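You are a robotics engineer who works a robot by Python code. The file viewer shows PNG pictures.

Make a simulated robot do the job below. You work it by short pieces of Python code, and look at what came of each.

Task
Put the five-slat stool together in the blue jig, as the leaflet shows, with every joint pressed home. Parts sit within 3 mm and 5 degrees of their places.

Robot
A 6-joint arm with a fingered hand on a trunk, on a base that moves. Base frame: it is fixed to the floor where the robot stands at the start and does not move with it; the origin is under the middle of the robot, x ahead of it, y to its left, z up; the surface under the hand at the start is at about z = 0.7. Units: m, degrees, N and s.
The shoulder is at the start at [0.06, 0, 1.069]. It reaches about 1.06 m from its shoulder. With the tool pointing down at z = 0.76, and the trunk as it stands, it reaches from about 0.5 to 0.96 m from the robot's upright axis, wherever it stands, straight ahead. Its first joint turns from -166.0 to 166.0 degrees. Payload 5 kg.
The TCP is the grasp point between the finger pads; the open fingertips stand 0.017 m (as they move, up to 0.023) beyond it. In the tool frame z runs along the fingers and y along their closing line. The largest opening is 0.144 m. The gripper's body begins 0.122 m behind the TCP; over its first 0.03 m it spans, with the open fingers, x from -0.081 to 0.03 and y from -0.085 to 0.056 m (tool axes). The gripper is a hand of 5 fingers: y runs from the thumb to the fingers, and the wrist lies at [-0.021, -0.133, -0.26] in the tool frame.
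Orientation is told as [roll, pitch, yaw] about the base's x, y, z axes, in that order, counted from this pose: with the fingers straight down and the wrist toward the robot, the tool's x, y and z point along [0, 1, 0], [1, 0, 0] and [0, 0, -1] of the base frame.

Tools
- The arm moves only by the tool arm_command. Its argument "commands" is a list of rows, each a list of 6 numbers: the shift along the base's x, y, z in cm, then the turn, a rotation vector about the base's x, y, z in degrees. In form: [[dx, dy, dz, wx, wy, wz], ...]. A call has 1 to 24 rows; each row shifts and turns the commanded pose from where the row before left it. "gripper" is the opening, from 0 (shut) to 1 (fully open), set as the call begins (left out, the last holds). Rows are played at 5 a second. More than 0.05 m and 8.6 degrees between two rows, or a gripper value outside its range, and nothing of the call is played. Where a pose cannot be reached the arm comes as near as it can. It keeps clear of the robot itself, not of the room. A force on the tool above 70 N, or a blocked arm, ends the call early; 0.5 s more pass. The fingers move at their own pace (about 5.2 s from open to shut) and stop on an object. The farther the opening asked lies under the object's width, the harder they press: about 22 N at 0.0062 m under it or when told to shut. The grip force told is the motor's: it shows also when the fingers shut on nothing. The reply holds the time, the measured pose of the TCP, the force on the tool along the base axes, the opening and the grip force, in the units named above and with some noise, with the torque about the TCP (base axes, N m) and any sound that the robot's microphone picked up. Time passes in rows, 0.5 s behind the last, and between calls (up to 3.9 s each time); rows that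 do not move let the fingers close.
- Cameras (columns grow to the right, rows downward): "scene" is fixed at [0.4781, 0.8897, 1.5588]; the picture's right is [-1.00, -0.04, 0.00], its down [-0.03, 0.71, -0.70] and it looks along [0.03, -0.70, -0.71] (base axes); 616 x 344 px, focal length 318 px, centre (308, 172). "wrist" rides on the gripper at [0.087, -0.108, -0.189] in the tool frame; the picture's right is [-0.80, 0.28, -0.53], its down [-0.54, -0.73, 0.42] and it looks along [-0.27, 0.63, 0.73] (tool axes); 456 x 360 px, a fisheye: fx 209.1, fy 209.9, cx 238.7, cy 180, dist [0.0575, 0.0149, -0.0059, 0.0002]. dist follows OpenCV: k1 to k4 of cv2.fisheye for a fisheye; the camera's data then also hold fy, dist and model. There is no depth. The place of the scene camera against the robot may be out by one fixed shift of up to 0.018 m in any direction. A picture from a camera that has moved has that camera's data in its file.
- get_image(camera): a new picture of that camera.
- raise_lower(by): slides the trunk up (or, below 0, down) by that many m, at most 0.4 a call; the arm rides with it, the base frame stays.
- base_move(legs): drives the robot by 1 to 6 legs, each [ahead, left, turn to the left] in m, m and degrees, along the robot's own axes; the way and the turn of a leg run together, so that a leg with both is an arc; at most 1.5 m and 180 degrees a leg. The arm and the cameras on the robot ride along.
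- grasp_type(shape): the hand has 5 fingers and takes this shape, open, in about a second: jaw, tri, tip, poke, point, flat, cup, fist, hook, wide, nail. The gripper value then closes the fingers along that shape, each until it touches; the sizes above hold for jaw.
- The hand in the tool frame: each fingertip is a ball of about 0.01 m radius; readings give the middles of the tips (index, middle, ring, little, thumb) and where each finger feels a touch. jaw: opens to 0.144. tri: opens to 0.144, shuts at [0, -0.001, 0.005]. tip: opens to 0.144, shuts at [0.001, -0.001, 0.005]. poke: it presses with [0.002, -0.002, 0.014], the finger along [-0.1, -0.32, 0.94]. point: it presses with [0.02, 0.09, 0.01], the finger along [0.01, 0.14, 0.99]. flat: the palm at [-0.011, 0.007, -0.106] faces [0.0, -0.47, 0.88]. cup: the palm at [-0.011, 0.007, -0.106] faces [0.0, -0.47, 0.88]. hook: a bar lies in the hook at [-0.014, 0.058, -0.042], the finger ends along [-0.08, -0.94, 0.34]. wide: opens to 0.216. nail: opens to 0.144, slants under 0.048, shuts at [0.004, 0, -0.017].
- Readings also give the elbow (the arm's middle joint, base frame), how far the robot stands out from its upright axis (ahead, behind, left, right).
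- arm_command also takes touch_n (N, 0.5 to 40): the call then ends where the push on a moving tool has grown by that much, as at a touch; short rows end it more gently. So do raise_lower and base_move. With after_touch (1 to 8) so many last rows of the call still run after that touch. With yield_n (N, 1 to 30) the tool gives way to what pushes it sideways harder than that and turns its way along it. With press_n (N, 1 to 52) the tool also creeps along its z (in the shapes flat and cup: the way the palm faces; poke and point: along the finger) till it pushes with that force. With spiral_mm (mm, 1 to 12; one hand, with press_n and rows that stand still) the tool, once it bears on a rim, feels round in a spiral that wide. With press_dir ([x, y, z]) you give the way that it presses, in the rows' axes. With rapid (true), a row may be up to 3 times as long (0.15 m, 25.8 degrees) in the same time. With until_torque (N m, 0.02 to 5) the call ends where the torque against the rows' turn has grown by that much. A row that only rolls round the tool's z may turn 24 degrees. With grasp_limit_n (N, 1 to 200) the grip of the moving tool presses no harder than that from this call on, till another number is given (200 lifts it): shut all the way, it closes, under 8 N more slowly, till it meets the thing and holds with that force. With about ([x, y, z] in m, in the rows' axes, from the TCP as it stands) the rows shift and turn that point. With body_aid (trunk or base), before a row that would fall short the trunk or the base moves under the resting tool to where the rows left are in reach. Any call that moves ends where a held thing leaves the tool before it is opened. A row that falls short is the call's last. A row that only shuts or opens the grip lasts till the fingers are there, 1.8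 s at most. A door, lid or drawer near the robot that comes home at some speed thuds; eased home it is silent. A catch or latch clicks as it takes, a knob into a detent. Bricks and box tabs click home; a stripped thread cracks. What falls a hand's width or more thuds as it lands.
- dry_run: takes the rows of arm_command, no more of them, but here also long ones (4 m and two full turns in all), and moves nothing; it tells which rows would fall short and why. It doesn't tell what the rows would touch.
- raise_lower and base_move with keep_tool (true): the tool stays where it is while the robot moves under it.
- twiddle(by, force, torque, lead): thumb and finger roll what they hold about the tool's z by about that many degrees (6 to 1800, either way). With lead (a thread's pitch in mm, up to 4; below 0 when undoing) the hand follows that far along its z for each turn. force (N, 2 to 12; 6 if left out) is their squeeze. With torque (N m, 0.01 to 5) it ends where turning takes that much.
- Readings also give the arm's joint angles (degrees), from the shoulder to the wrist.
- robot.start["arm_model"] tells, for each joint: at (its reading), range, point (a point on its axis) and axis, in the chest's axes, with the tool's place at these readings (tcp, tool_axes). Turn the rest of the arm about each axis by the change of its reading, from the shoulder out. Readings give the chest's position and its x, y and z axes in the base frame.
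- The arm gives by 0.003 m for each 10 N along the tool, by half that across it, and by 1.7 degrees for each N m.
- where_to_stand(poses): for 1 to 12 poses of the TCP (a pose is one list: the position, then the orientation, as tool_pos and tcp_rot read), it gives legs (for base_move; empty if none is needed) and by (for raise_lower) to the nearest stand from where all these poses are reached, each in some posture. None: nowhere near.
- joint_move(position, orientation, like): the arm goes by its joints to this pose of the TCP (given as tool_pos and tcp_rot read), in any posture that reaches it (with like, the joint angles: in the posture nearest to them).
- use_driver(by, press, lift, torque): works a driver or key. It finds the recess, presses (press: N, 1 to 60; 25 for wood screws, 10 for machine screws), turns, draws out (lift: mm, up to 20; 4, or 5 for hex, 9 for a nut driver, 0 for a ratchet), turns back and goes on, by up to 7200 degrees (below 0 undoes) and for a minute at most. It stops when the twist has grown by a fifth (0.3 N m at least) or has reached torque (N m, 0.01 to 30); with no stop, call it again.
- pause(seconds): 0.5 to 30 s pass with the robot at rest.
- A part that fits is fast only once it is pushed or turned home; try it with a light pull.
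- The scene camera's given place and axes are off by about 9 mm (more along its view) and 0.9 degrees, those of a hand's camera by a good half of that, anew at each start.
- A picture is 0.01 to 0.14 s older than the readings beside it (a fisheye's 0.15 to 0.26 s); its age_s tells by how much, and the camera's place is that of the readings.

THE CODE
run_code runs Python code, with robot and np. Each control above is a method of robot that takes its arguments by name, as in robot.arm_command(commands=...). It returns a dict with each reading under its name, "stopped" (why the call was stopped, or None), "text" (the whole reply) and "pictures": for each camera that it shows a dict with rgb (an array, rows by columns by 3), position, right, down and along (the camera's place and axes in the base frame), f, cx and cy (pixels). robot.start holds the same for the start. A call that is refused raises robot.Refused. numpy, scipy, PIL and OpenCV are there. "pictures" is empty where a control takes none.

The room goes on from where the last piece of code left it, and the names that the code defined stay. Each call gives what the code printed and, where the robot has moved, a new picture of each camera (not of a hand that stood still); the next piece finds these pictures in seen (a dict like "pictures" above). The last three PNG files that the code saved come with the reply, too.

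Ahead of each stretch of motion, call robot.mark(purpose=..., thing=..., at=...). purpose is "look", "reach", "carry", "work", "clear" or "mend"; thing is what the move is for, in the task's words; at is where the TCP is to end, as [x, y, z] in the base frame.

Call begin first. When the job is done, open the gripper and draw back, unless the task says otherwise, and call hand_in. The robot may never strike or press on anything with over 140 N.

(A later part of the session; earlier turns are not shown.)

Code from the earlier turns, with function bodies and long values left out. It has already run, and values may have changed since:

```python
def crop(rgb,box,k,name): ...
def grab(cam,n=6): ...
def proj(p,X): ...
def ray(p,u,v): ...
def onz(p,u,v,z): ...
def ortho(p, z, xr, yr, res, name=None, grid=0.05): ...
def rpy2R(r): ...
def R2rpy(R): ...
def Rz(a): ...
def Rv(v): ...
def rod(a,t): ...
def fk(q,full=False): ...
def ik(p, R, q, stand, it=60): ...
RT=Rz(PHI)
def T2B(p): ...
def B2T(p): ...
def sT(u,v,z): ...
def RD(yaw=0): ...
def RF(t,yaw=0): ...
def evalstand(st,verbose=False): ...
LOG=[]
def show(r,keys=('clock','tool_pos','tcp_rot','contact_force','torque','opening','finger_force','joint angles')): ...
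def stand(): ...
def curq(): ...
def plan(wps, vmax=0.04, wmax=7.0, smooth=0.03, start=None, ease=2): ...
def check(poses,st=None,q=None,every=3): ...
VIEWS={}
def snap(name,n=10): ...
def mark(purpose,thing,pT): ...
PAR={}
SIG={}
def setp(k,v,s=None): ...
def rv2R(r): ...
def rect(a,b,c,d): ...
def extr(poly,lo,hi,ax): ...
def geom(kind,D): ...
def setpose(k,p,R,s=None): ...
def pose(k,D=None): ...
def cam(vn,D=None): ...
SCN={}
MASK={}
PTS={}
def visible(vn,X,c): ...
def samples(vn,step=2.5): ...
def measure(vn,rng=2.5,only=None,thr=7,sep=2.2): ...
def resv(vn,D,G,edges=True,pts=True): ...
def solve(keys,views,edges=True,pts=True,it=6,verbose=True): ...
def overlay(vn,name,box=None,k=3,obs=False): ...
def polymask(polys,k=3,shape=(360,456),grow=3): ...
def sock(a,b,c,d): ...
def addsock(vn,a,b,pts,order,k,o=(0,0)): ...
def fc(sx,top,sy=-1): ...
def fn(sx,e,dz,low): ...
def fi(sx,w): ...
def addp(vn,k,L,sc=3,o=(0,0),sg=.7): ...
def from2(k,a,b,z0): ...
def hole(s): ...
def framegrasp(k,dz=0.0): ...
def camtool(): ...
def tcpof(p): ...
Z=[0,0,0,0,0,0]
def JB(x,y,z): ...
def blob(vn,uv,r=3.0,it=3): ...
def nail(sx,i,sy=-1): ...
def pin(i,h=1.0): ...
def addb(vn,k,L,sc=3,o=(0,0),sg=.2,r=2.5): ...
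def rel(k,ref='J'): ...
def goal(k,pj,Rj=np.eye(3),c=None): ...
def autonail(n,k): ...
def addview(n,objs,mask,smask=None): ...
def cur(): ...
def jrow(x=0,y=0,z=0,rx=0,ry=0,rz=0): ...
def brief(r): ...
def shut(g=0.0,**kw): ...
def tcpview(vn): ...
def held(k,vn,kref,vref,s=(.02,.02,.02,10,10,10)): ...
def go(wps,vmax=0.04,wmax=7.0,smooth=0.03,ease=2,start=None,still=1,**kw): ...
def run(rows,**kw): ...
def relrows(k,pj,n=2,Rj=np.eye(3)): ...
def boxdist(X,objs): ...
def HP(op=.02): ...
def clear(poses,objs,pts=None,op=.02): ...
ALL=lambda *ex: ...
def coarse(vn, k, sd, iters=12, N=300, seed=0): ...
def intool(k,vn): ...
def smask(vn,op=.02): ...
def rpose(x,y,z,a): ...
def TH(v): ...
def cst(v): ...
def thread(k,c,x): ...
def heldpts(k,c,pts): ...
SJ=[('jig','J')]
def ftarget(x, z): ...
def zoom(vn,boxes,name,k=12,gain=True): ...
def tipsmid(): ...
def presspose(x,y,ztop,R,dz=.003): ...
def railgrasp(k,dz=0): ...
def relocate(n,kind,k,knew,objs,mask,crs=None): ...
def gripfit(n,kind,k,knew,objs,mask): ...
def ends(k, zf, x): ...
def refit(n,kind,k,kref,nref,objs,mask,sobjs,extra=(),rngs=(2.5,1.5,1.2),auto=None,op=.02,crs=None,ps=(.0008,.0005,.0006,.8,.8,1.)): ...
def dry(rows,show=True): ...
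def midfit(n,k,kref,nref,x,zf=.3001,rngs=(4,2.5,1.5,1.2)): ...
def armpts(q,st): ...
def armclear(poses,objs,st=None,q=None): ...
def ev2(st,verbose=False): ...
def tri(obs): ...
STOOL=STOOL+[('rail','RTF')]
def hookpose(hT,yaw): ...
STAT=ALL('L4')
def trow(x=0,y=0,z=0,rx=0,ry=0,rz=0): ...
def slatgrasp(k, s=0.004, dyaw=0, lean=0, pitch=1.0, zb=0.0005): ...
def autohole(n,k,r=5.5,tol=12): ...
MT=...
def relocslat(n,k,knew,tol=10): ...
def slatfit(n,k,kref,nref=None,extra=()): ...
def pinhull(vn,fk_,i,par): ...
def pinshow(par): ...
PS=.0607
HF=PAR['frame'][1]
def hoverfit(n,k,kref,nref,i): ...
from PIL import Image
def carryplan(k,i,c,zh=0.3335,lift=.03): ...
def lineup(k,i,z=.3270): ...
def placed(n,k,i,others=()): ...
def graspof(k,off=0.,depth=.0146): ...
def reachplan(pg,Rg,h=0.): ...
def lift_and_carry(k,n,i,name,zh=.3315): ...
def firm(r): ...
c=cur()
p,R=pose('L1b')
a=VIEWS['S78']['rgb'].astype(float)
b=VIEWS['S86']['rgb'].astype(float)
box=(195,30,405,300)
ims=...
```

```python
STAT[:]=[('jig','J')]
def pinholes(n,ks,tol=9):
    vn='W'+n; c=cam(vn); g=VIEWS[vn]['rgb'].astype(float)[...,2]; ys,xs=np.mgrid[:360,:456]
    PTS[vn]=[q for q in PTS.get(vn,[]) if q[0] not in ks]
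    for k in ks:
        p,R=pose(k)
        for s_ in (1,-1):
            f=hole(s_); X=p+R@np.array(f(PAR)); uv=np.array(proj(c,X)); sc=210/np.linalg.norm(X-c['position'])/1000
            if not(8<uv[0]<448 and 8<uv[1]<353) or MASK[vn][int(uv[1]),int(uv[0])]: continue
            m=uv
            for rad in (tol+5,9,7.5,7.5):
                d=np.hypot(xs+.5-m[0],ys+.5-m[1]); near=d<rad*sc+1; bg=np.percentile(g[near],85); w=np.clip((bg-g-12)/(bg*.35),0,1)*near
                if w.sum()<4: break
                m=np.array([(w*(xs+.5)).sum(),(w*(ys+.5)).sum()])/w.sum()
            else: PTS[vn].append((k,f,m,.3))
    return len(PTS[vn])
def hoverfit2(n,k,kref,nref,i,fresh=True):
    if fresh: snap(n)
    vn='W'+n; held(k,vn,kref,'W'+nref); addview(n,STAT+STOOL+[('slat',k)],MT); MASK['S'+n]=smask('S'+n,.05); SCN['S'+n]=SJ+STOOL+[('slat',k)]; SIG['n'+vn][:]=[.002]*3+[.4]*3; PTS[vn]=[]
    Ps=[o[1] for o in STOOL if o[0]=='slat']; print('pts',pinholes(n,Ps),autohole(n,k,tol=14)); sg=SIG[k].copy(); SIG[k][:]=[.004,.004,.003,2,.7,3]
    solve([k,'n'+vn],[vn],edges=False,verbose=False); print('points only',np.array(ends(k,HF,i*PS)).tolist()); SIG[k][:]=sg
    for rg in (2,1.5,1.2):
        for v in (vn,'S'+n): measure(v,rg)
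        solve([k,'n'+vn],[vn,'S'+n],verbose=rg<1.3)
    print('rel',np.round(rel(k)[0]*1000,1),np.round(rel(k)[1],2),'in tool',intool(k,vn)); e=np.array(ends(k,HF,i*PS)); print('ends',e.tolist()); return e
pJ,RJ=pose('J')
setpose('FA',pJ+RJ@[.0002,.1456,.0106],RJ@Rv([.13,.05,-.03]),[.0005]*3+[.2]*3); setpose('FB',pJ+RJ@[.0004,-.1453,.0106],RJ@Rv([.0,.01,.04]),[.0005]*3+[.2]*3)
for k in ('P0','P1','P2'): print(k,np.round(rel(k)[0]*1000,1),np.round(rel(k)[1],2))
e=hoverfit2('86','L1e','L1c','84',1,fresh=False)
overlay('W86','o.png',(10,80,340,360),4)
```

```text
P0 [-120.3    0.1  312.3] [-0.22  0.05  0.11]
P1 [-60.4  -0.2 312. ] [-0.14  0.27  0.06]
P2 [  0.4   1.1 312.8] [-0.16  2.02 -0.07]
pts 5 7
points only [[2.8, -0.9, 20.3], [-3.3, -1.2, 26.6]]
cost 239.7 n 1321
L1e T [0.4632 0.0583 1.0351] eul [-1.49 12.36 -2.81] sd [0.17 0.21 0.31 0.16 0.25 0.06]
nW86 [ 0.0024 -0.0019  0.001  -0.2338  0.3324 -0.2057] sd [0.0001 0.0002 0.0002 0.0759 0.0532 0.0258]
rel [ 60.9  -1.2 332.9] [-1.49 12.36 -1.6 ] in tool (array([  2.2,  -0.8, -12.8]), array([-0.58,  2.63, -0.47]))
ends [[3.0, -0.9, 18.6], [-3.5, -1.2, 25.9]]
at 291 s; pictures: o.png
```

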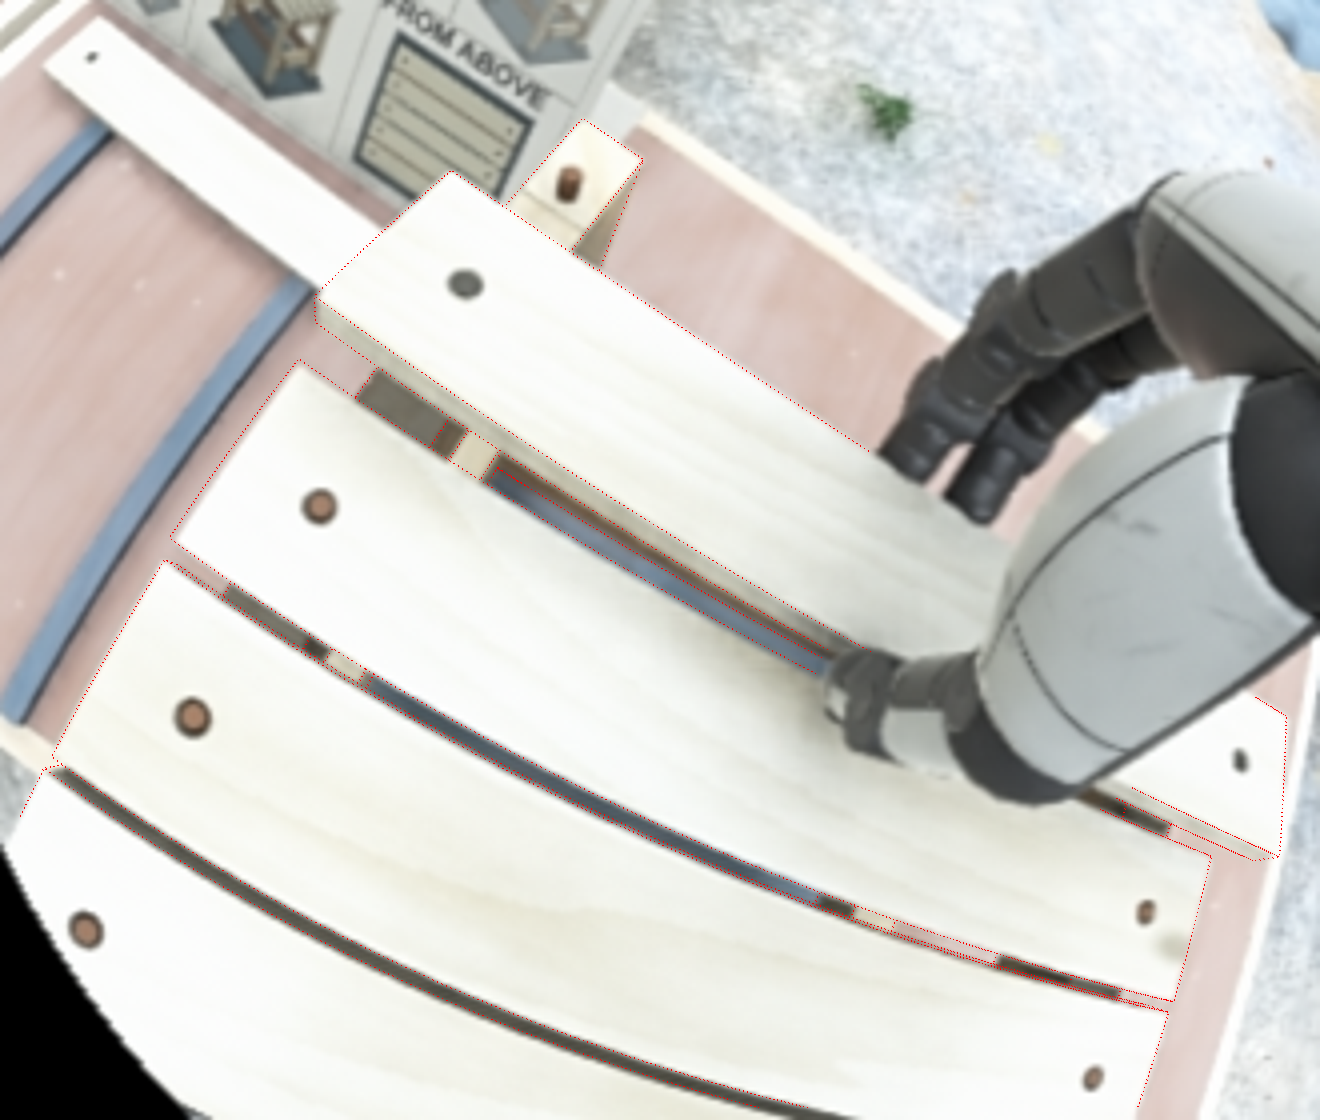

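```python
for j,k in enumerate(('P0','P1','P2')):
    a,b=rel(k); setpose(k,pJ+RJ@[a[0],0.0001,.3121],RJ@Rv([-.17,0.2,b[2]]),[.0007,.0007,.0005,.15,.4,.3])
vs=['W70','W78','W86','S70','S78','S86']
for v in ('W70','W78'): SCN[v]=[o for o in SCN[v] if o[1] not in ('L0','L1')]
for rg in (1.5,1.2):
    for v in vs: measure(v,rg)
    solve(['P0','P1','P2','L1e','nW70','nW78','nW86'],vs,verbose=rg<1.3)
for j,k in enumerate(('P0','P1','P2','L1e')): print(k,np.round(rel(k)[1],2),np.array(ends(k,HF,(j-2)*PS)).tolist())
TILT=12.3
def lineup(k,i,z=.3275):
    m,ya,d=ftarget(i*PS,HF+.01); return run(relrows(k,[m[0]+.0002,m[1]+.0003,z],2,Rz(ya)@Rv([-.17,0,0])@Rv([0,TILT,0]))+[Z]*3)
r=lineup('L1e',1)
e=hoverfit2('87','L1f','L1e','86',1)
```

```text
cost 325.8 n 3743
P0 T [0.2812 0.0634 1.0146] eul [-0.23 -0.13 -1.1 ] sd [0.23 0.16 0.18 0.09 0.27 0.04]
P1 T [0.3413 0.062  1.0144] eul [-0.22  0.29 -1.26] sd [0.22 0.14 0.17 0.09 0.25 0.06]
P2 T [0.4028 0.0609 1.014 ] eul [-0.2   0.63 -1.2 ] sd [0.21 0.15 0.2  0.1  0.24 0.05]
L1e T [0.4632 0.0581 1.0352] eul [-1.46 12.29 -2.83] sd [0.26 0.23 0.34 0.17 0.26 0.07]
nW70 [-0.0008 -0.0017  0.0009  0.2045  0.036  -0.1213] sd [0.0003 0.0002 0.0002 0.068  0.0534 0.0287]
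nW78 [-0.0003 -0.0013  0.002   0.1654  0.0291 -0.0987] sd [0.0003 0.0002 0.0002 0.0845 0.0895 0.0389]
nW86 [ 0.0022 -0.0022  0.0013 -0.0943  0.3241 -0.1963] sd [0.0002 0.0002 0.0002 0.0896 0.0686 0.0424]
P0 [-0.23 -0.13  0.11] [[-0.5, 0.4, 0.9], [0.0, 0.2, 2.2]]
P1 [-0.22  0.29 -0.05] [[-0.6, 0.3, 0.9], [-0.9, -0.0, 2.0]]
P2 [-0.2   0.63  0.02] [[-0.0, 0.6, 0.5], [0.1, 0.2, 1.6]]
L1e [-1.46 12.29 -1.61] [[3.0, -1.0, 18.8], [-3.6, -1.3, 25.9]]
t 292.6 J [ 60.7   2.  338.2] F [ 0.1  0.3 -1. ] M [-0.02 -0.01 -0.  ] open 0.0505 21.6 stopped None {'touch': [[0.0113, 0.0293, 0.0067], [-0.013, 0.0298, 0.0037], None, None, [0.0017, -0.0271, 0.0046]]}
pts 4 6
points only [[-0.8, 1.1, 17.5], [0.4, 0.7, 16.4]]
cost 96.9 n 1188
L1f T [0.4634 0.0602 1.0296] eul [ 0.16 12.   -0.92] sd [0.16 0.21 0.27 0.16 0.25 0.06]
nW87 [-0.     -0.0005 -0.0006  0.0795  0.2338 -0.1483] sd [0.0001 0.0001 0.0002 0.0723 0.0642 0.0248]
rel [ 61.1   0.7 327.4] [ 0.16 11.99  0.29] in tool (array([  2.3,  -0.7, -12.8]), array([-0.74,  2.11, -0.28]))
ends [[-0.7, 1.1, 17.1], [0.6, 0.7, 16.3]]
at 293 s; pictures: scene, wrist
```

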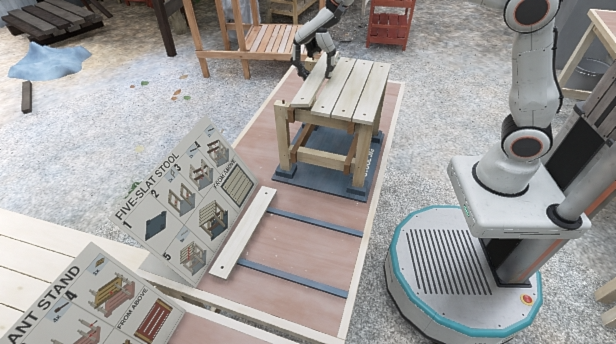

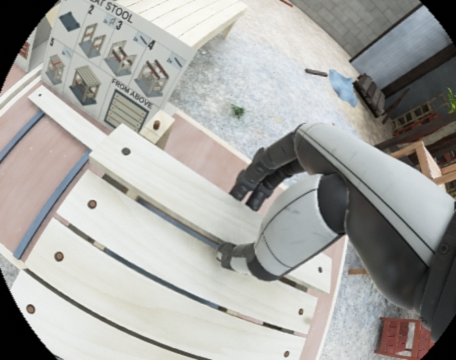

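```python
r=run([jrow(0,-0.5,-1.6,-0.15,0,-0.2),jrow(0,0,-1.8),jrow(0,0,-1.6),jrow(0,0,-1.4),jrow(0,0,-1.2),Z,Z,Z],touch_n=7); print(r['fingertips'])
e=hoverfit2('88','L1g','L1f','87',1)
```

```text
t 294.4 J [ 61.4   1.8 334.2] F [-0.2 -0.5  2.3] M [ 0.05 -0.05 -0.05] open 0.0502 22.2 stopped None {'touch': [[0.011, 0.0293, 0.0081], [-0.0128, 0.0289, 0.0041], None, None, [-0.0002, -0.0283, 0.0054]]}
[[0.0123, 0.0352, 0.0059], [-0.0135, 0.036, 0.0041], [-0.0367, -0.0061, -0.0933], [-0.0526, -0.0073, -0.1003], [-0.0001, -0.0361, 0.0047]]
pts 4 6
points only [[-0.2, 2.0, 8.1], [1.1, 1.5, 11.5]]
cost 375.7 n 846
L1g T [0.4644 0.0592 1.0242] eul [ 0.48  9.51 -0.97] sd [0.22 0.23 0.39 0.22 0.35 0.07]
nW88 [ 0.0015 -0.001   0.0025 -1.6795 -2.5735 -0.2549] sd [0.0002 0.0002 0.0004 0.1115 0.203  0.041 ]
rel [ 62.   -0.3 322. ] [0.48 9.51 0.24] in tool (array([  1.7,  -1.3, -12.6]), array([0.65, 2.8 , 0.44]))
ends [[0.5, 0.2, 12.5], [1.3, -0.3, 10.1]]
at 294 s; pictures: scene, wrist
```

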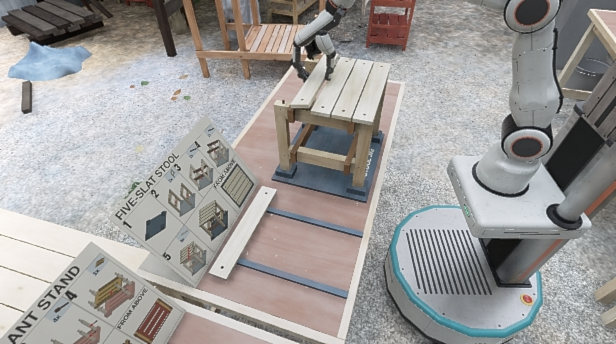

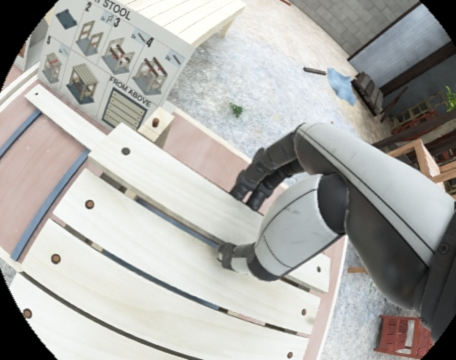

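```python
_ph=pinholes
def pinholes(n,ks,tol=9):
    _ph(n,ks,tol); vn='W'+n; c=cam(vn); g=VIEWS[vn]['rgb'].mean(2); keep=[]
    for q in PTS[vn]:
        if q[0] in ks:
            p,R=pose(q[0]); uv=np.array(proj(c,p+R@np.array(q[1](PAR))))
            if np.hypot(*(uv-[238.7,180]))>232 or np.hypot(*(uv-q[2]))>7: continue
        keep.append(q)
    PTS[vn]=keep; return len(keep)
e=hoverfit2('87','L1f','L1e','86',1,fresh=False)
e=hoverfit2('88','L1g','L1f','87',1,fresh=False)
overlay('W88','o.png',(10,80,340,360),4)
zoom('S88',[(280,40,360,125)],'z3.png',12)
```

```text
pts 3 5
points only [[-0.9, 1.2, 17.5], [0.3, 0.7, 16.5]]
cost 97.0 n 1188
L1f T [0.4634 0.0602 1.0296] eul [ 0.16 11.99 -0.92] sd [0.16 0.21 0.27 0.16 0.25 0.06]
nW87 [-0.     -0.0005 -0.0006  0.0714  0.2311 -0.1472] sd [0.0001 0.0001 0.0002 0.0754 0.0645 0.0251]
rel [ 61.1   0.7 327.4] [ 0.16 11.99  0.29] in tool (array([  2.3,  -0.7, -12.8]), array([-0.74,  2.11, -0.28]))
ends [[-0.7, 1.1, 17.1], [0.6, 0.7, 16.3]]
pts 3 5
points only [[1.6, 1.3, 8.8], [0.4, 0.8, 8.4]]
cost 112.8 n 1154
L1g T [0.464  0.0595 1.0231] eul [ 0.97 11.86 -0.96] sd [0.2  0.22 0.29 0.18 0.4  0.06]
nW88 [ 0.0014 -0.0014  0.0019 -0.0524  0.0573 -0.2318] sd [0.0001 0.0001 0.0002 0.074  0.0656 0.0251]
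rel [ 61.7  -0.  320.9] [ 0.97 11.86  0.25] in tool (array([  2.2,  -0.9, -13.1]), array([0.36, 2.16, 0.28]))
ends [[0.4, 0.4, 12.6], [0.6, -0.0, 7.7]]
at 294 s; pictures: o.png, z3.png
```

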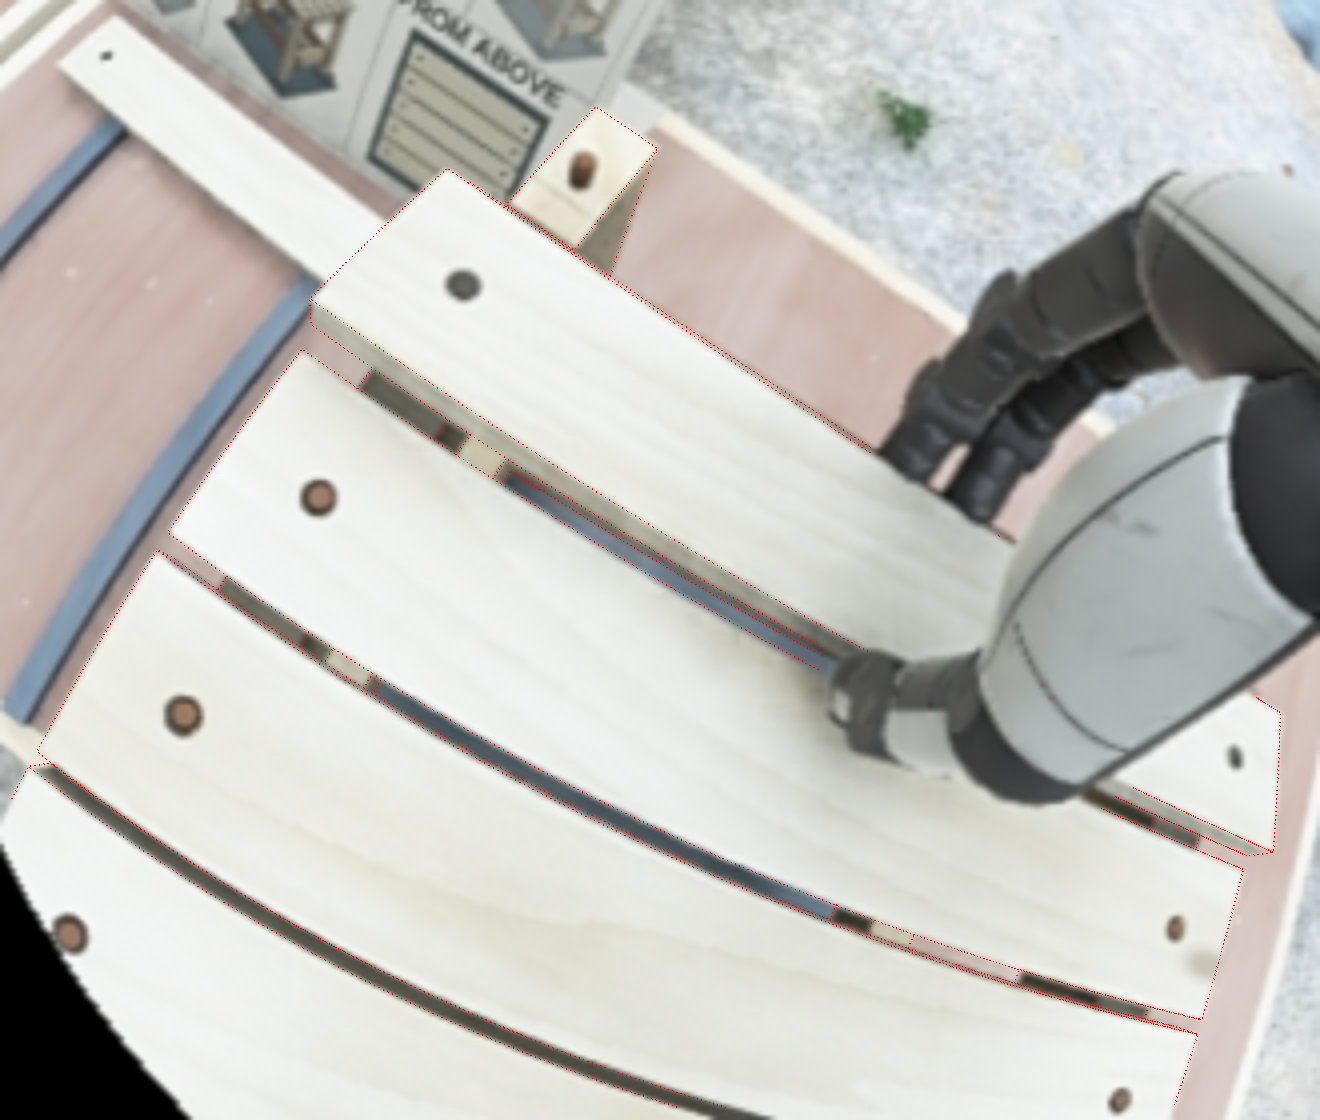

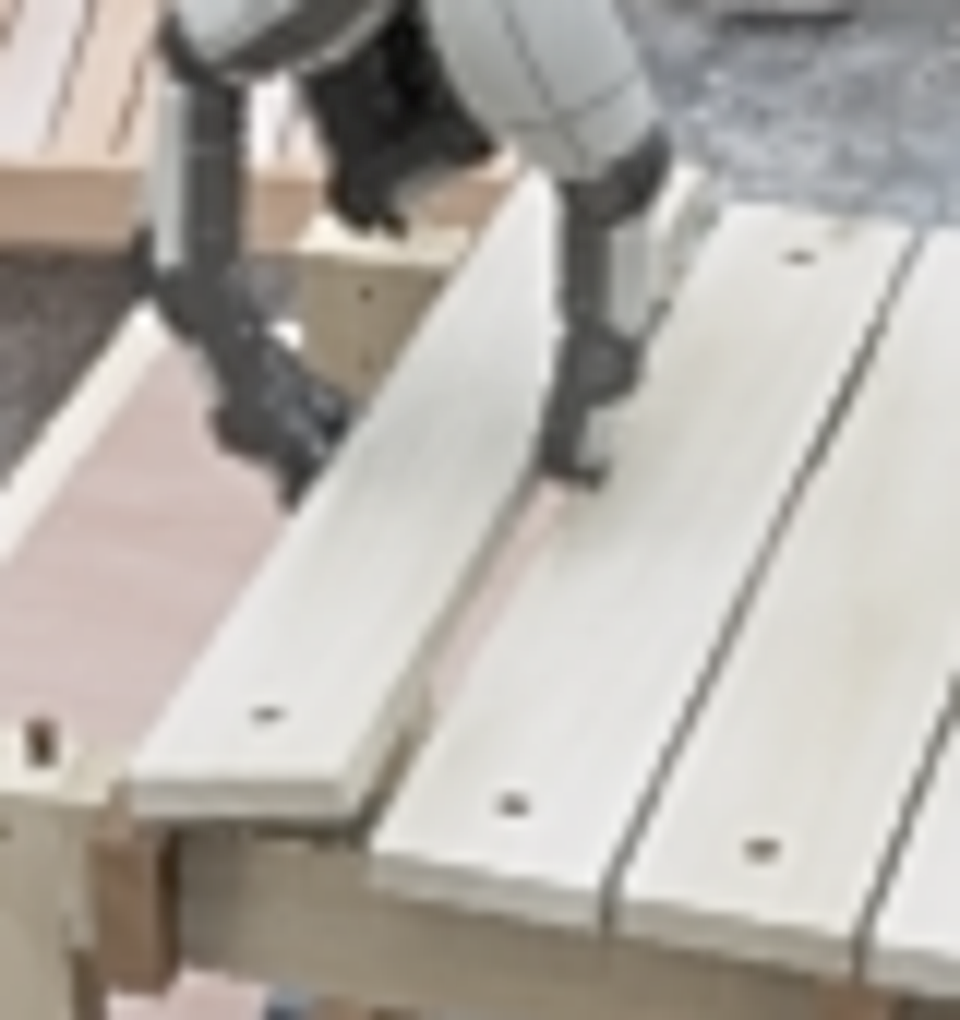

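```python
r=run([jrow(-0.1,0.1,0.2,-0.65,0,0),jrow(-0.1,0.1,0.2,-0.65,0,0),Z,Z,Z]); print(r['fingertips'])
e=hoverfit2('89','L1h','L1g','88',1)
zoom('S89',[(280,40,360,125)],'z3.png',12)
```

```text
t 295.5 J [ 62.3   2.4 333.4] F [ 0.5 -0.6  0.5] M [ 0.08 -0.08 -0.09] open 0.0502 22.4 stopped None {'touch': [[0.0123, 0.0289, 0.0067], [-0.0133, 0.0292, 0.0039], None, None, [0.0002, -0.0279, 0.0042]]}
[[0.0123, 0.0352, 0.0059], [-0.0135, 0.036, 0.0041], [-0.0367, -0.0061, -0.0933], [-0.0526, -0.0073, -0.1003], [-0.0001, -0.0361, 0.0047]]
pts 3 5
points only [[1.0, 1.5, 10.3], [0.1, 1.0, 8.7]]
cost 109.0 n 1182
L1h T [0.4639 0.06   1.0231] eul [ 0.94 11.74 -0.96] sd [0.18 0.21 0.28 0.17 0.37 0.06]
nW89 [ 0.0009 -0.0016  0.0002  0.0911  0.2509 -0.1998] sd [0.0001 0.0001 0.0001 0.0739 0.052  0.0243]
rel [ 61.6   0.5 320.9] [ 0.94 11.74  0.25] in tool (array([  2.2,  -0.7, -13. ]), array([1.49, 2.04, 0.37]))
ends [[0.3, 0.9, 12.5], [0.6, 0.5, 7.8]]
at 296 s; pictures: scene, wrist, z3.png
```

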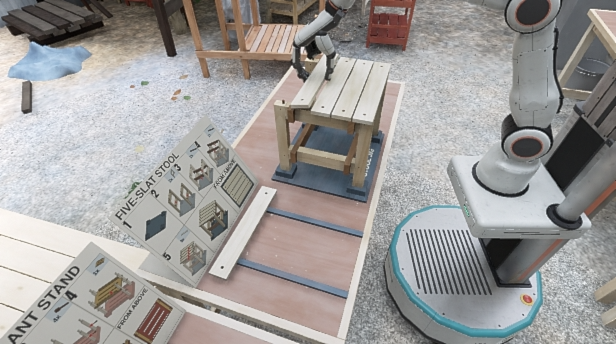

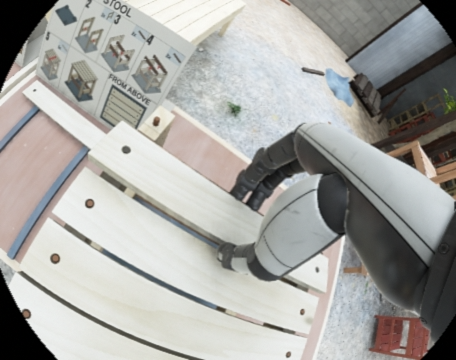

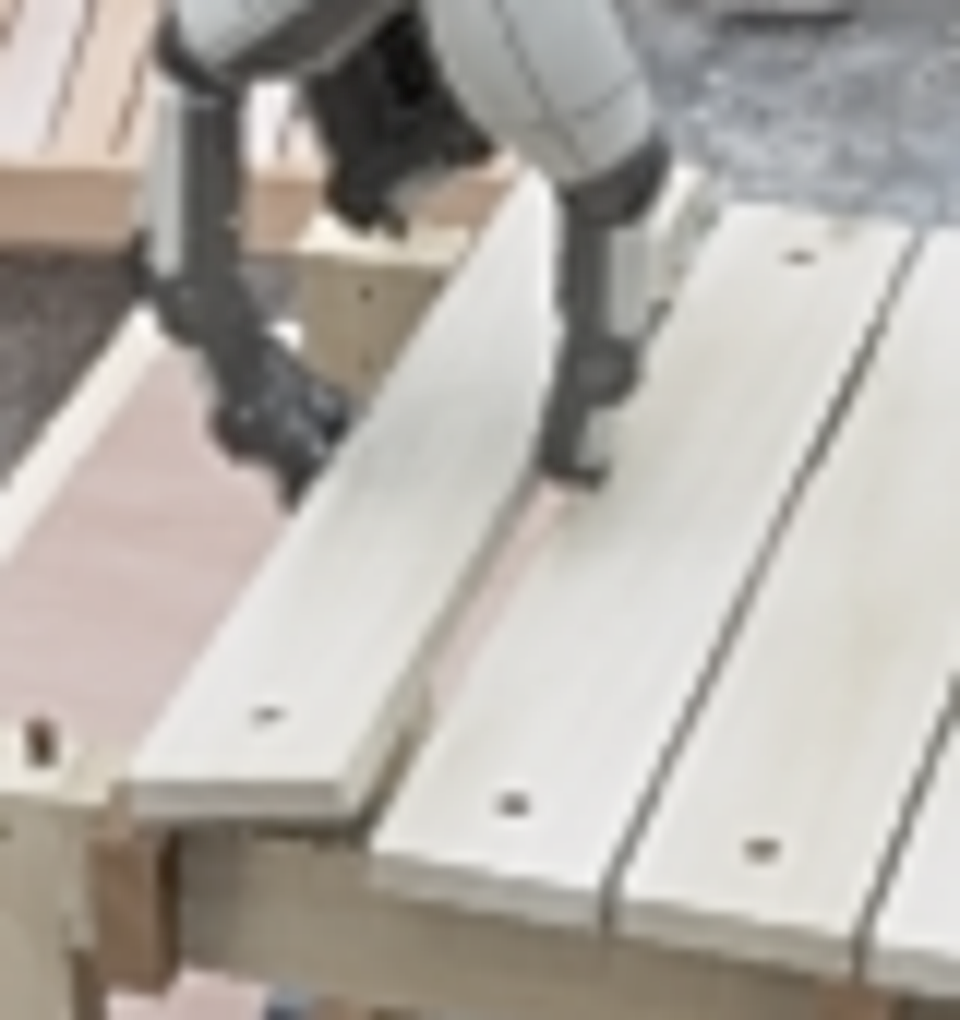

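```python
r=run([jrow(0.45,-0.1,0,0,0,-0.25),jrow(0.45,-0.1,0,0,0,-0.25),Z,Z,Z]); print(r['fingertips'])
e=hoverfit2('90','L1i','L1h','89',1)
zoom('S90',[(280,40,360,125)],'z3.png',12)
```

```text
t 296.6 J [ 61.6   2.1 332.3] F [-0.5 -0.3  1.7] M [ 0.03 -0.01 -0.04] open 0.0502 22.2 stopped None {'touch': [[0.0133, 0.029, 0.0077], [-0.0132, 0.0287, 0.0038], None, None, [0.0, -0.0286, 0.0047]]}
[[0.0123, 0.0352, 0.0059], [-0.0135, 0.036, 0.0041], [-0.0367, -0.0061, -0.0933], [-0.0526, -0.0073, -0.1003], [-0.0018, -0.037, 0.0043]]
code129:13: RuntimeWarning: divide by zero encountered in divide
  d=np.hypot(xs+.5-m[0],ys+.5-m[1]); near=d<rad*sc+1; bg=np.percentile(g[near],85); w=np.clip((bg-g-12)/(bg*.35),0,1)*near
pts 3 5
points only [[0.2, 0.3, 10.5], [2.2, -0.2, 11.6]]
cost 108.1 n 1126
L1i T [0.4648 0.0596 1.0235] eul [-0.66 11.7  -1.16] sd [0.2  0.22 0.3  0.19 0.44 0.06]
nW90 [ 0.001  -0.0001  0.0011  0.0555  0.1704 -0.2557] sd [0.0001 0.0001 0.0002 0.0712 0.1033 0.025 ]
rel [ 62.4   0.1 321.3] [-0.66 11.7   0.05] in tool (array([  2.1,  -1.3, -12.9]), array([-0.34,  2.08,  0.8 ]))
ends [[0.8, 0.5, 9.0], [1.8, 0.1, 12.2]]
at 297 s; pictures: scene, wrist, z3.png
```

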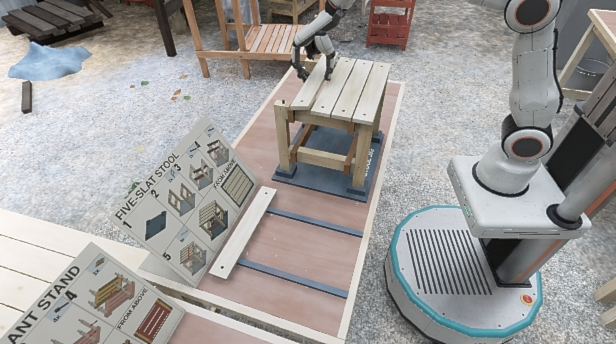

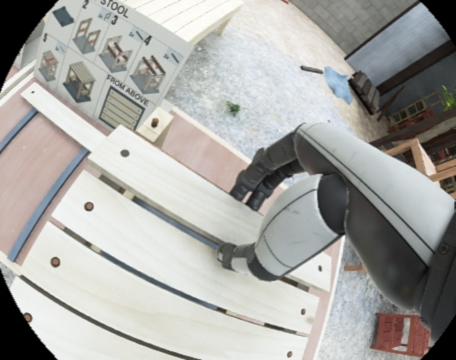

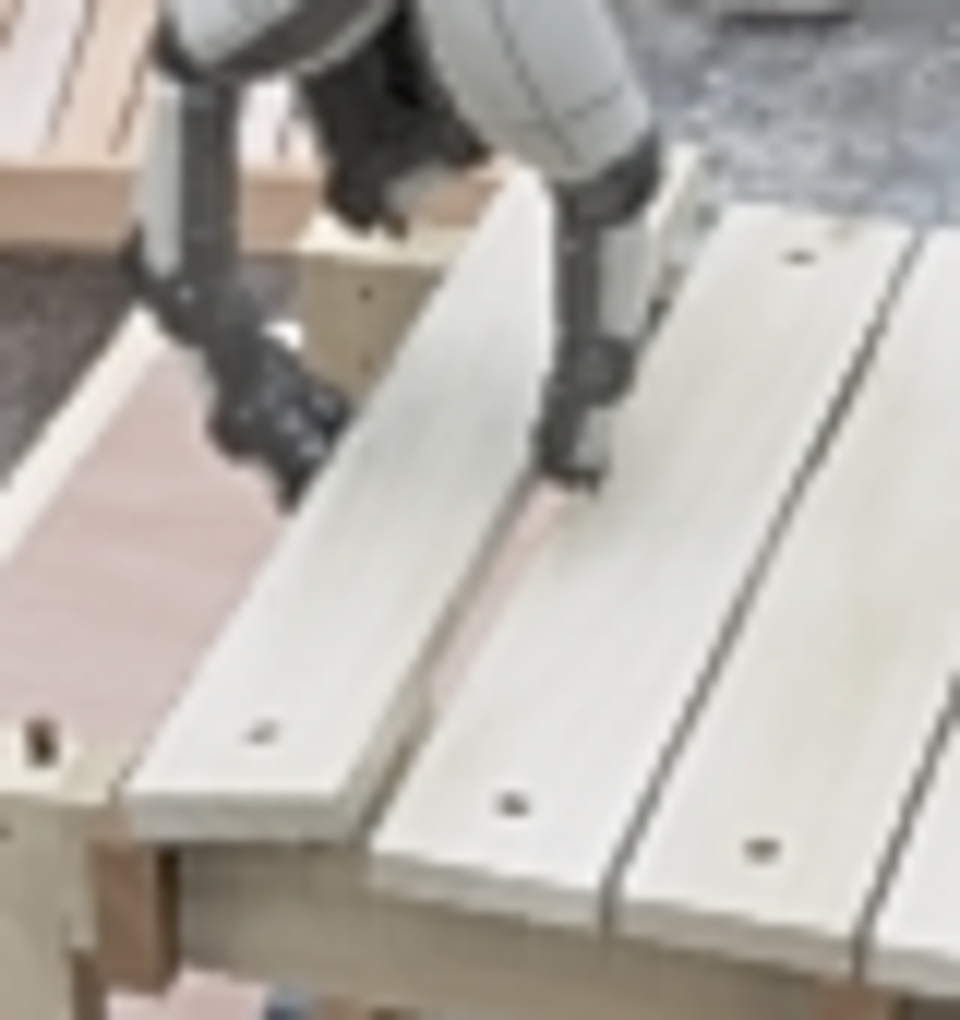

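```python
r=run([jrow(-0.3,0,-0.3,0.5,0,-0.08),Z,Z])
e=hoverfit2('91','L1j','L1i','90',1)
assert e[1][2]<11.8 and e[0][2]<10.8 and np.abs(e[:,:2]).max()<2
c=cur(); mark('clear','fourth slat',B2T(c[0]+[0,0,.028]))
r=run([jrow(0,0,1.0),jrow(0,0,1.2),jrow(0,0,1.8),jrow(0,0,9,0,-2,0),jrow(0,0,16,0,-4,0),Z],gripper=0.47); print(r['fingertips'])
def placed(n,k,i,others=()):
    pJ,RJ=pose('J'); m,ya,d=ftarget(i*PS,HF); Ps=[o[1] for o in STOOL if o[0]=='slat' and o[1]!=k]; setpose(k,pJ+RJ@(m+[0,0,.0013]),RJ@Rz(ya),[.002,.002,.004,1.5,3,.5])
    if ('slat',k) not in STOOL: STOOL.append(('slat',k))
    snap(n); addview(n,STAT+STOOL,MT); MASK['S'+n]=smask('S'+n,.07); SCN['S'+n]=SJ+STOOL; SIG['nW'+n][:]=[.0015]*3+[.25]*3
    print('pts',pinholes(n,Ps)); solve(['nW'+n],['W'+n],edges=False,verbose=False)
    for rg in (2.5,1.8,1.2):
        for v in ('W'+n,'S'+n): measure(v,rg)
        solve([k,'nW'+n]+list(others),['W'+n,'S'+n],verbose=rg<1.3)
    for kk in [k]+list(others): print(kk,np.round(rel(kk)[1],2),np.array(ends(kk,HF,(int(kk[1])-2)*PS)).tolist())
placed('92','P3',1)
overlay('W92','o.png',(10,80,340,360),4)
```

```text
t 297.3 J [ 61.6   2.1 332.3] F [-0.3 -0.3  2.3] M [ 0.03 -0.01 -0.05] open 0.0502 22.8 stopped None {'touch': [[0.013, 0.0303, 0.0078], [-0.0131, 0.03, 0.0038], None, None, [-0.0008, -0.0278, 0.0051]]}
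pts 3 5
points only [[1.0, 0.8, 8.2], [1.9, 0.3, 12.2]]
cost 108.0 n 1126
L1j T [0.4648 0.0596 1.0235] eul [-0.65 11.61 -1.15] sd [0.2  0.22 0.3  0.19 0.44 0.06]
nW91 [ 0.001  -0.0001  0.0011  0.0202  0.1647 -0.2386] sd [0.0001 0.0001 0.0002 0.0708 0.1046 0.0251]
rel [ 62.5   0.1 321.3] [-0.65 11.61  0.06] in tool (array([  2.1,  -1.3, -12.9]), array([-0.31,  2.  ,  0.8 ]))
ends [[0.8, 0.5, 9.1], [1.8, 0.1, 12.2]]
Traceback (most recent call last):
  File "code135", line 3, in <module>
    assert e[1][2]<11.8 and e[0][2]<10.8 and np.abs(e[:,:2]).max()<2
           ^^^^^^^^^^^^^^^^^^^^^^^^^^^^^^^^^^^^^^^^^^^^^^^^^^^^^^^^^
AssertionError
at 297 s; pictures: scene, wrist
```

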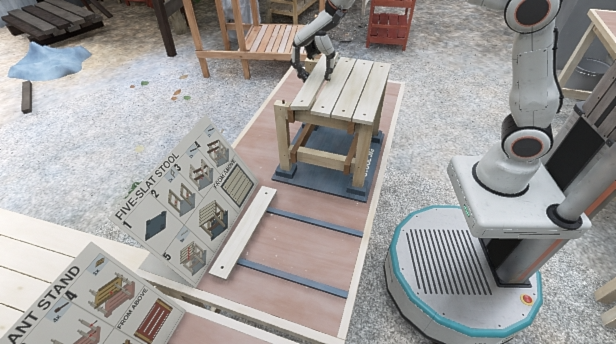

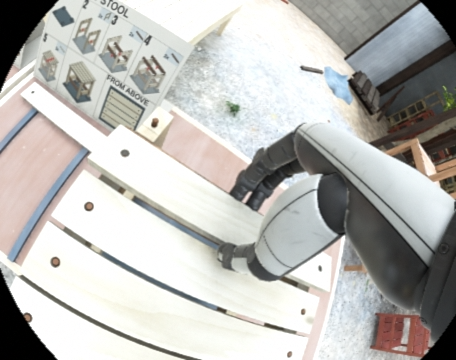

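```python
c=cur(); mark('clear','fourth slat',B2T(c[0]+[0,0,.028]))
r=run([jrow(0,0,0.4,0.3,0,0),jrow(0,0,1.0),jrow(0,0,2.0),jrow(0,0,9,0,-2,0),jrow(0,0,16,0,-4,0),Z],gripper=0.47); print(r['fingertips'])
def placed(n,k,i,others=()):
    pJ,RJ=pose('J'); m,ya,d=ftarget(i*PS,HF); Ps=[o[1] for o in STOOL if o[0]=='slat' and o[1]!=k]; setpose(k,pJ+RJ@(m+[0,0,.0013]),RJ@Rz(ya),[.002,.002,.004,1.5,3,.5])
    if ('slat',k) not in STOOL: STOOL.append(('slat',k))
    snap(n); addview(n,STAT+STOOL,MT); MASK['S'+n]=smask('S'+n,.07); SCN['S'+n]=SJ+STOOL; SIG['nW'+n][:]=[.0015]*3+[.25]*3
    print('pts',pinholes(n,Ps)); solve(['nW'+n],['W'+n],edges=False,verbose=False)
    for rg in (2.5,1.8,1.2):
        for v in ('W'+n,'S'+n): measure(v,rg)
        solve([k,'nW'+n]+list(others),['W'+n,'S'+n],verbose=rg<1.3)
    for kk in [k]+list(others): print(kk,np.round(rel(kk)[1],2),np.array(ends(kk,HF,(int(kk[1])-2)*PS)).tolist())
placed('92','P3',1)
overlay('W92','o.png',(10,80,340,360),4)
```

```text
t 299.0 J [ 60.4   3.3 361.4] F [-0.7  0.4  0.4] M [ 0.05 -0.03  0.  ] open 0.0673 0.1 stopped None {}
[[0.0118, 0.0441, 0.0061], [-0.0131, 0.0445, 0.0064], [-0.0363, -0.0093, -0.0799], [-0.0521, -0.0117, -0.0901], [0.0, -0.0453, 0.0039]]
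pts 4
cost 64.3 n 1044
P3 T [0.4642 0.0598 1.0141] eul [-0.21  0.89 -1.45] sd [0.19 0.24 0.31 0.18 0.34 0.07]
nW92 [ 0.0012 -0.0016  0.0001 -0.0057  0.1133 -0.2384] sd [0.0001 0.0002 0.0001 0.0804 0.086  0.0275]
P3 [-0.21  0.89 -0.23] [[1.3, 0.7, 0.6], [0.2, 0.3, 1.7]]
at 299 s; pictures: scene, wrist, o.png
```

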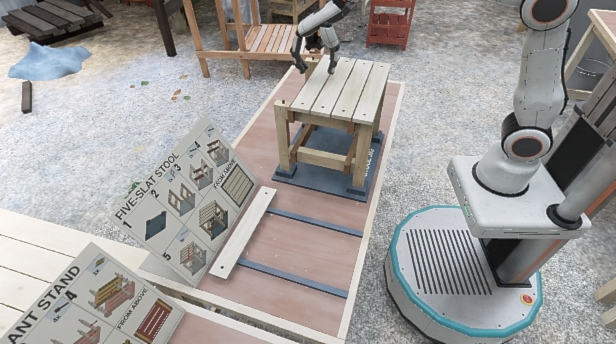

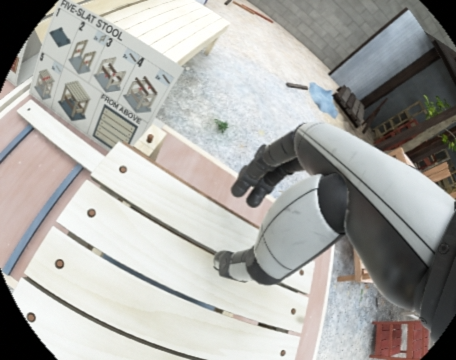

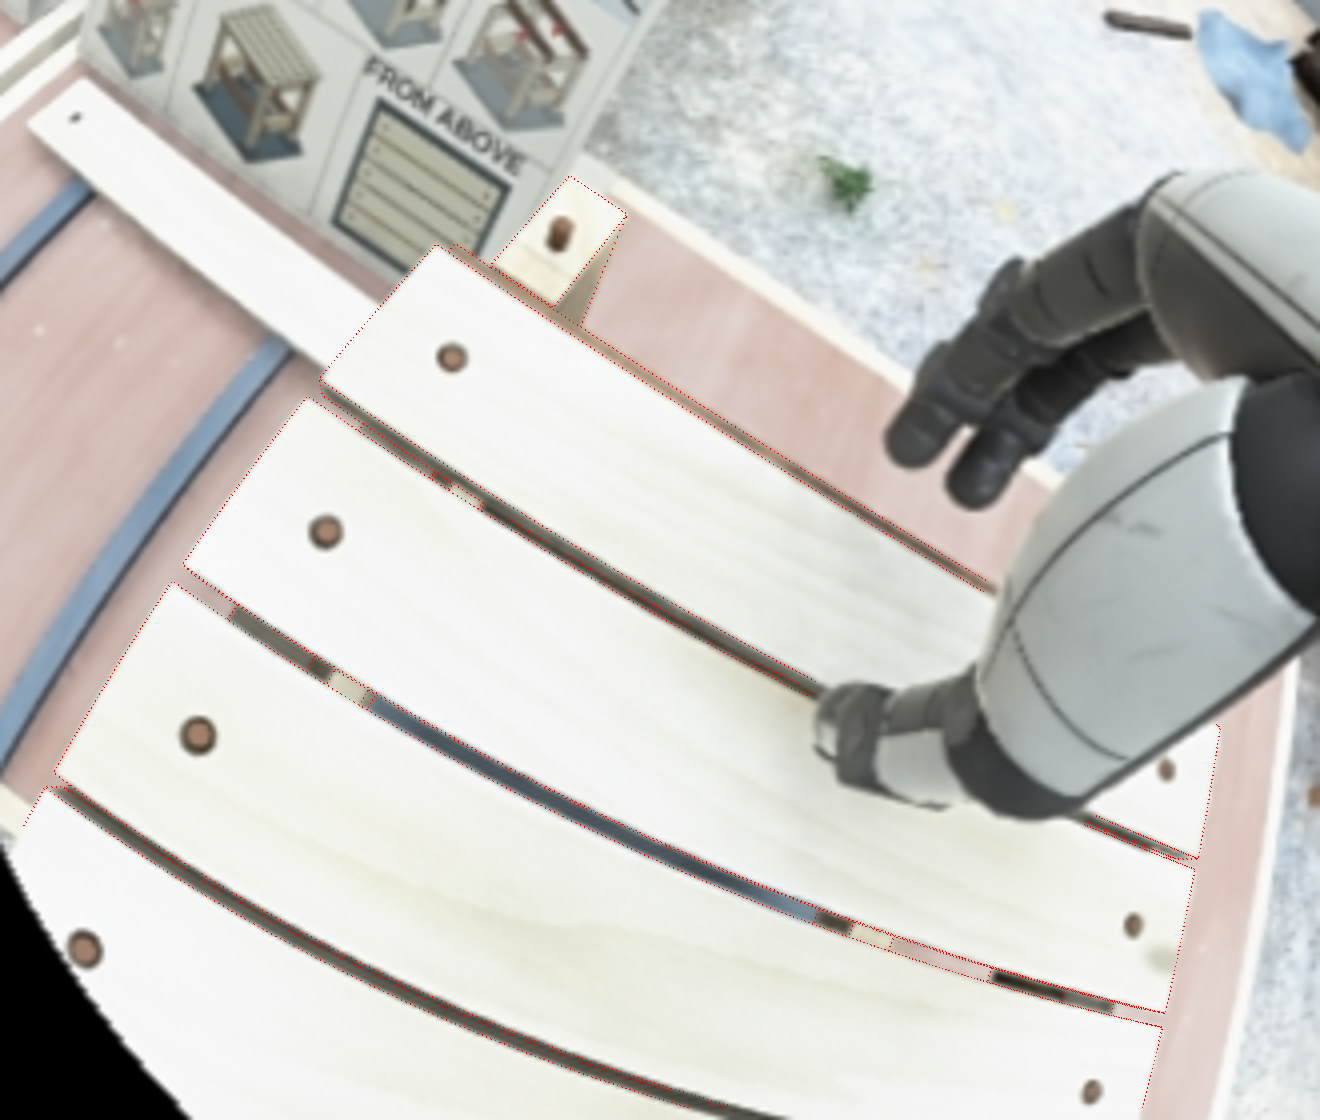

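```python
from scipy.optimize import least_squares
def onplane(vn,uv,z):
    c=cam(vn); s=least_squares(lambda x: np.array(proj(c,np.r_[x,z]))-uv,T2B([.6,.5,z])[:2]); return np.round(B2T(np.r_[s.x,z]),4)
for uv in [(149.3,94.5),(205,130.5),(245,162)]: print(onplane('W79',np.array(uv),.7012))
for uv in [(195+186/3,30+452/3),(197,287)]: print(onplane('S92',np.array(uv),.7012))
p,R=pose('L0x'); setpose('L0y',p+RT@[.003,.002,0],R,[.005,.005,.0004,.1,.1,2])
for v in ('W92','S92'): SCN[v]=SCN[v]+[('slat','L0y')]
for rg in (3,2,1.2):
    for v in ('W92','S92'): measure(v,rg)
    solve(['L0y'],['W92','S92'],verbose=rg<1.3)
overlay('W92','o.png',(0,20,180,200),6)
overlay('S92','o2.png',(100,100,300,300),5)
```

```text
[0.6341 0.6856 0.7012]
[0.6358 0.5757 0.7012]
[0.6272 0.4907 0.7012]
[0.6322 0.2636 0.7012]
[0.6295 0.6826 0.7012]
cost 63.2 n 1166
L0y T [0.5731 0.4724 0.7133] eul [ 0.01  0.   -2.63] sd [0.35 0.7  0.36 0.1  0.1  0.13]
at 299 s; pictures: o.png, o2.png
```

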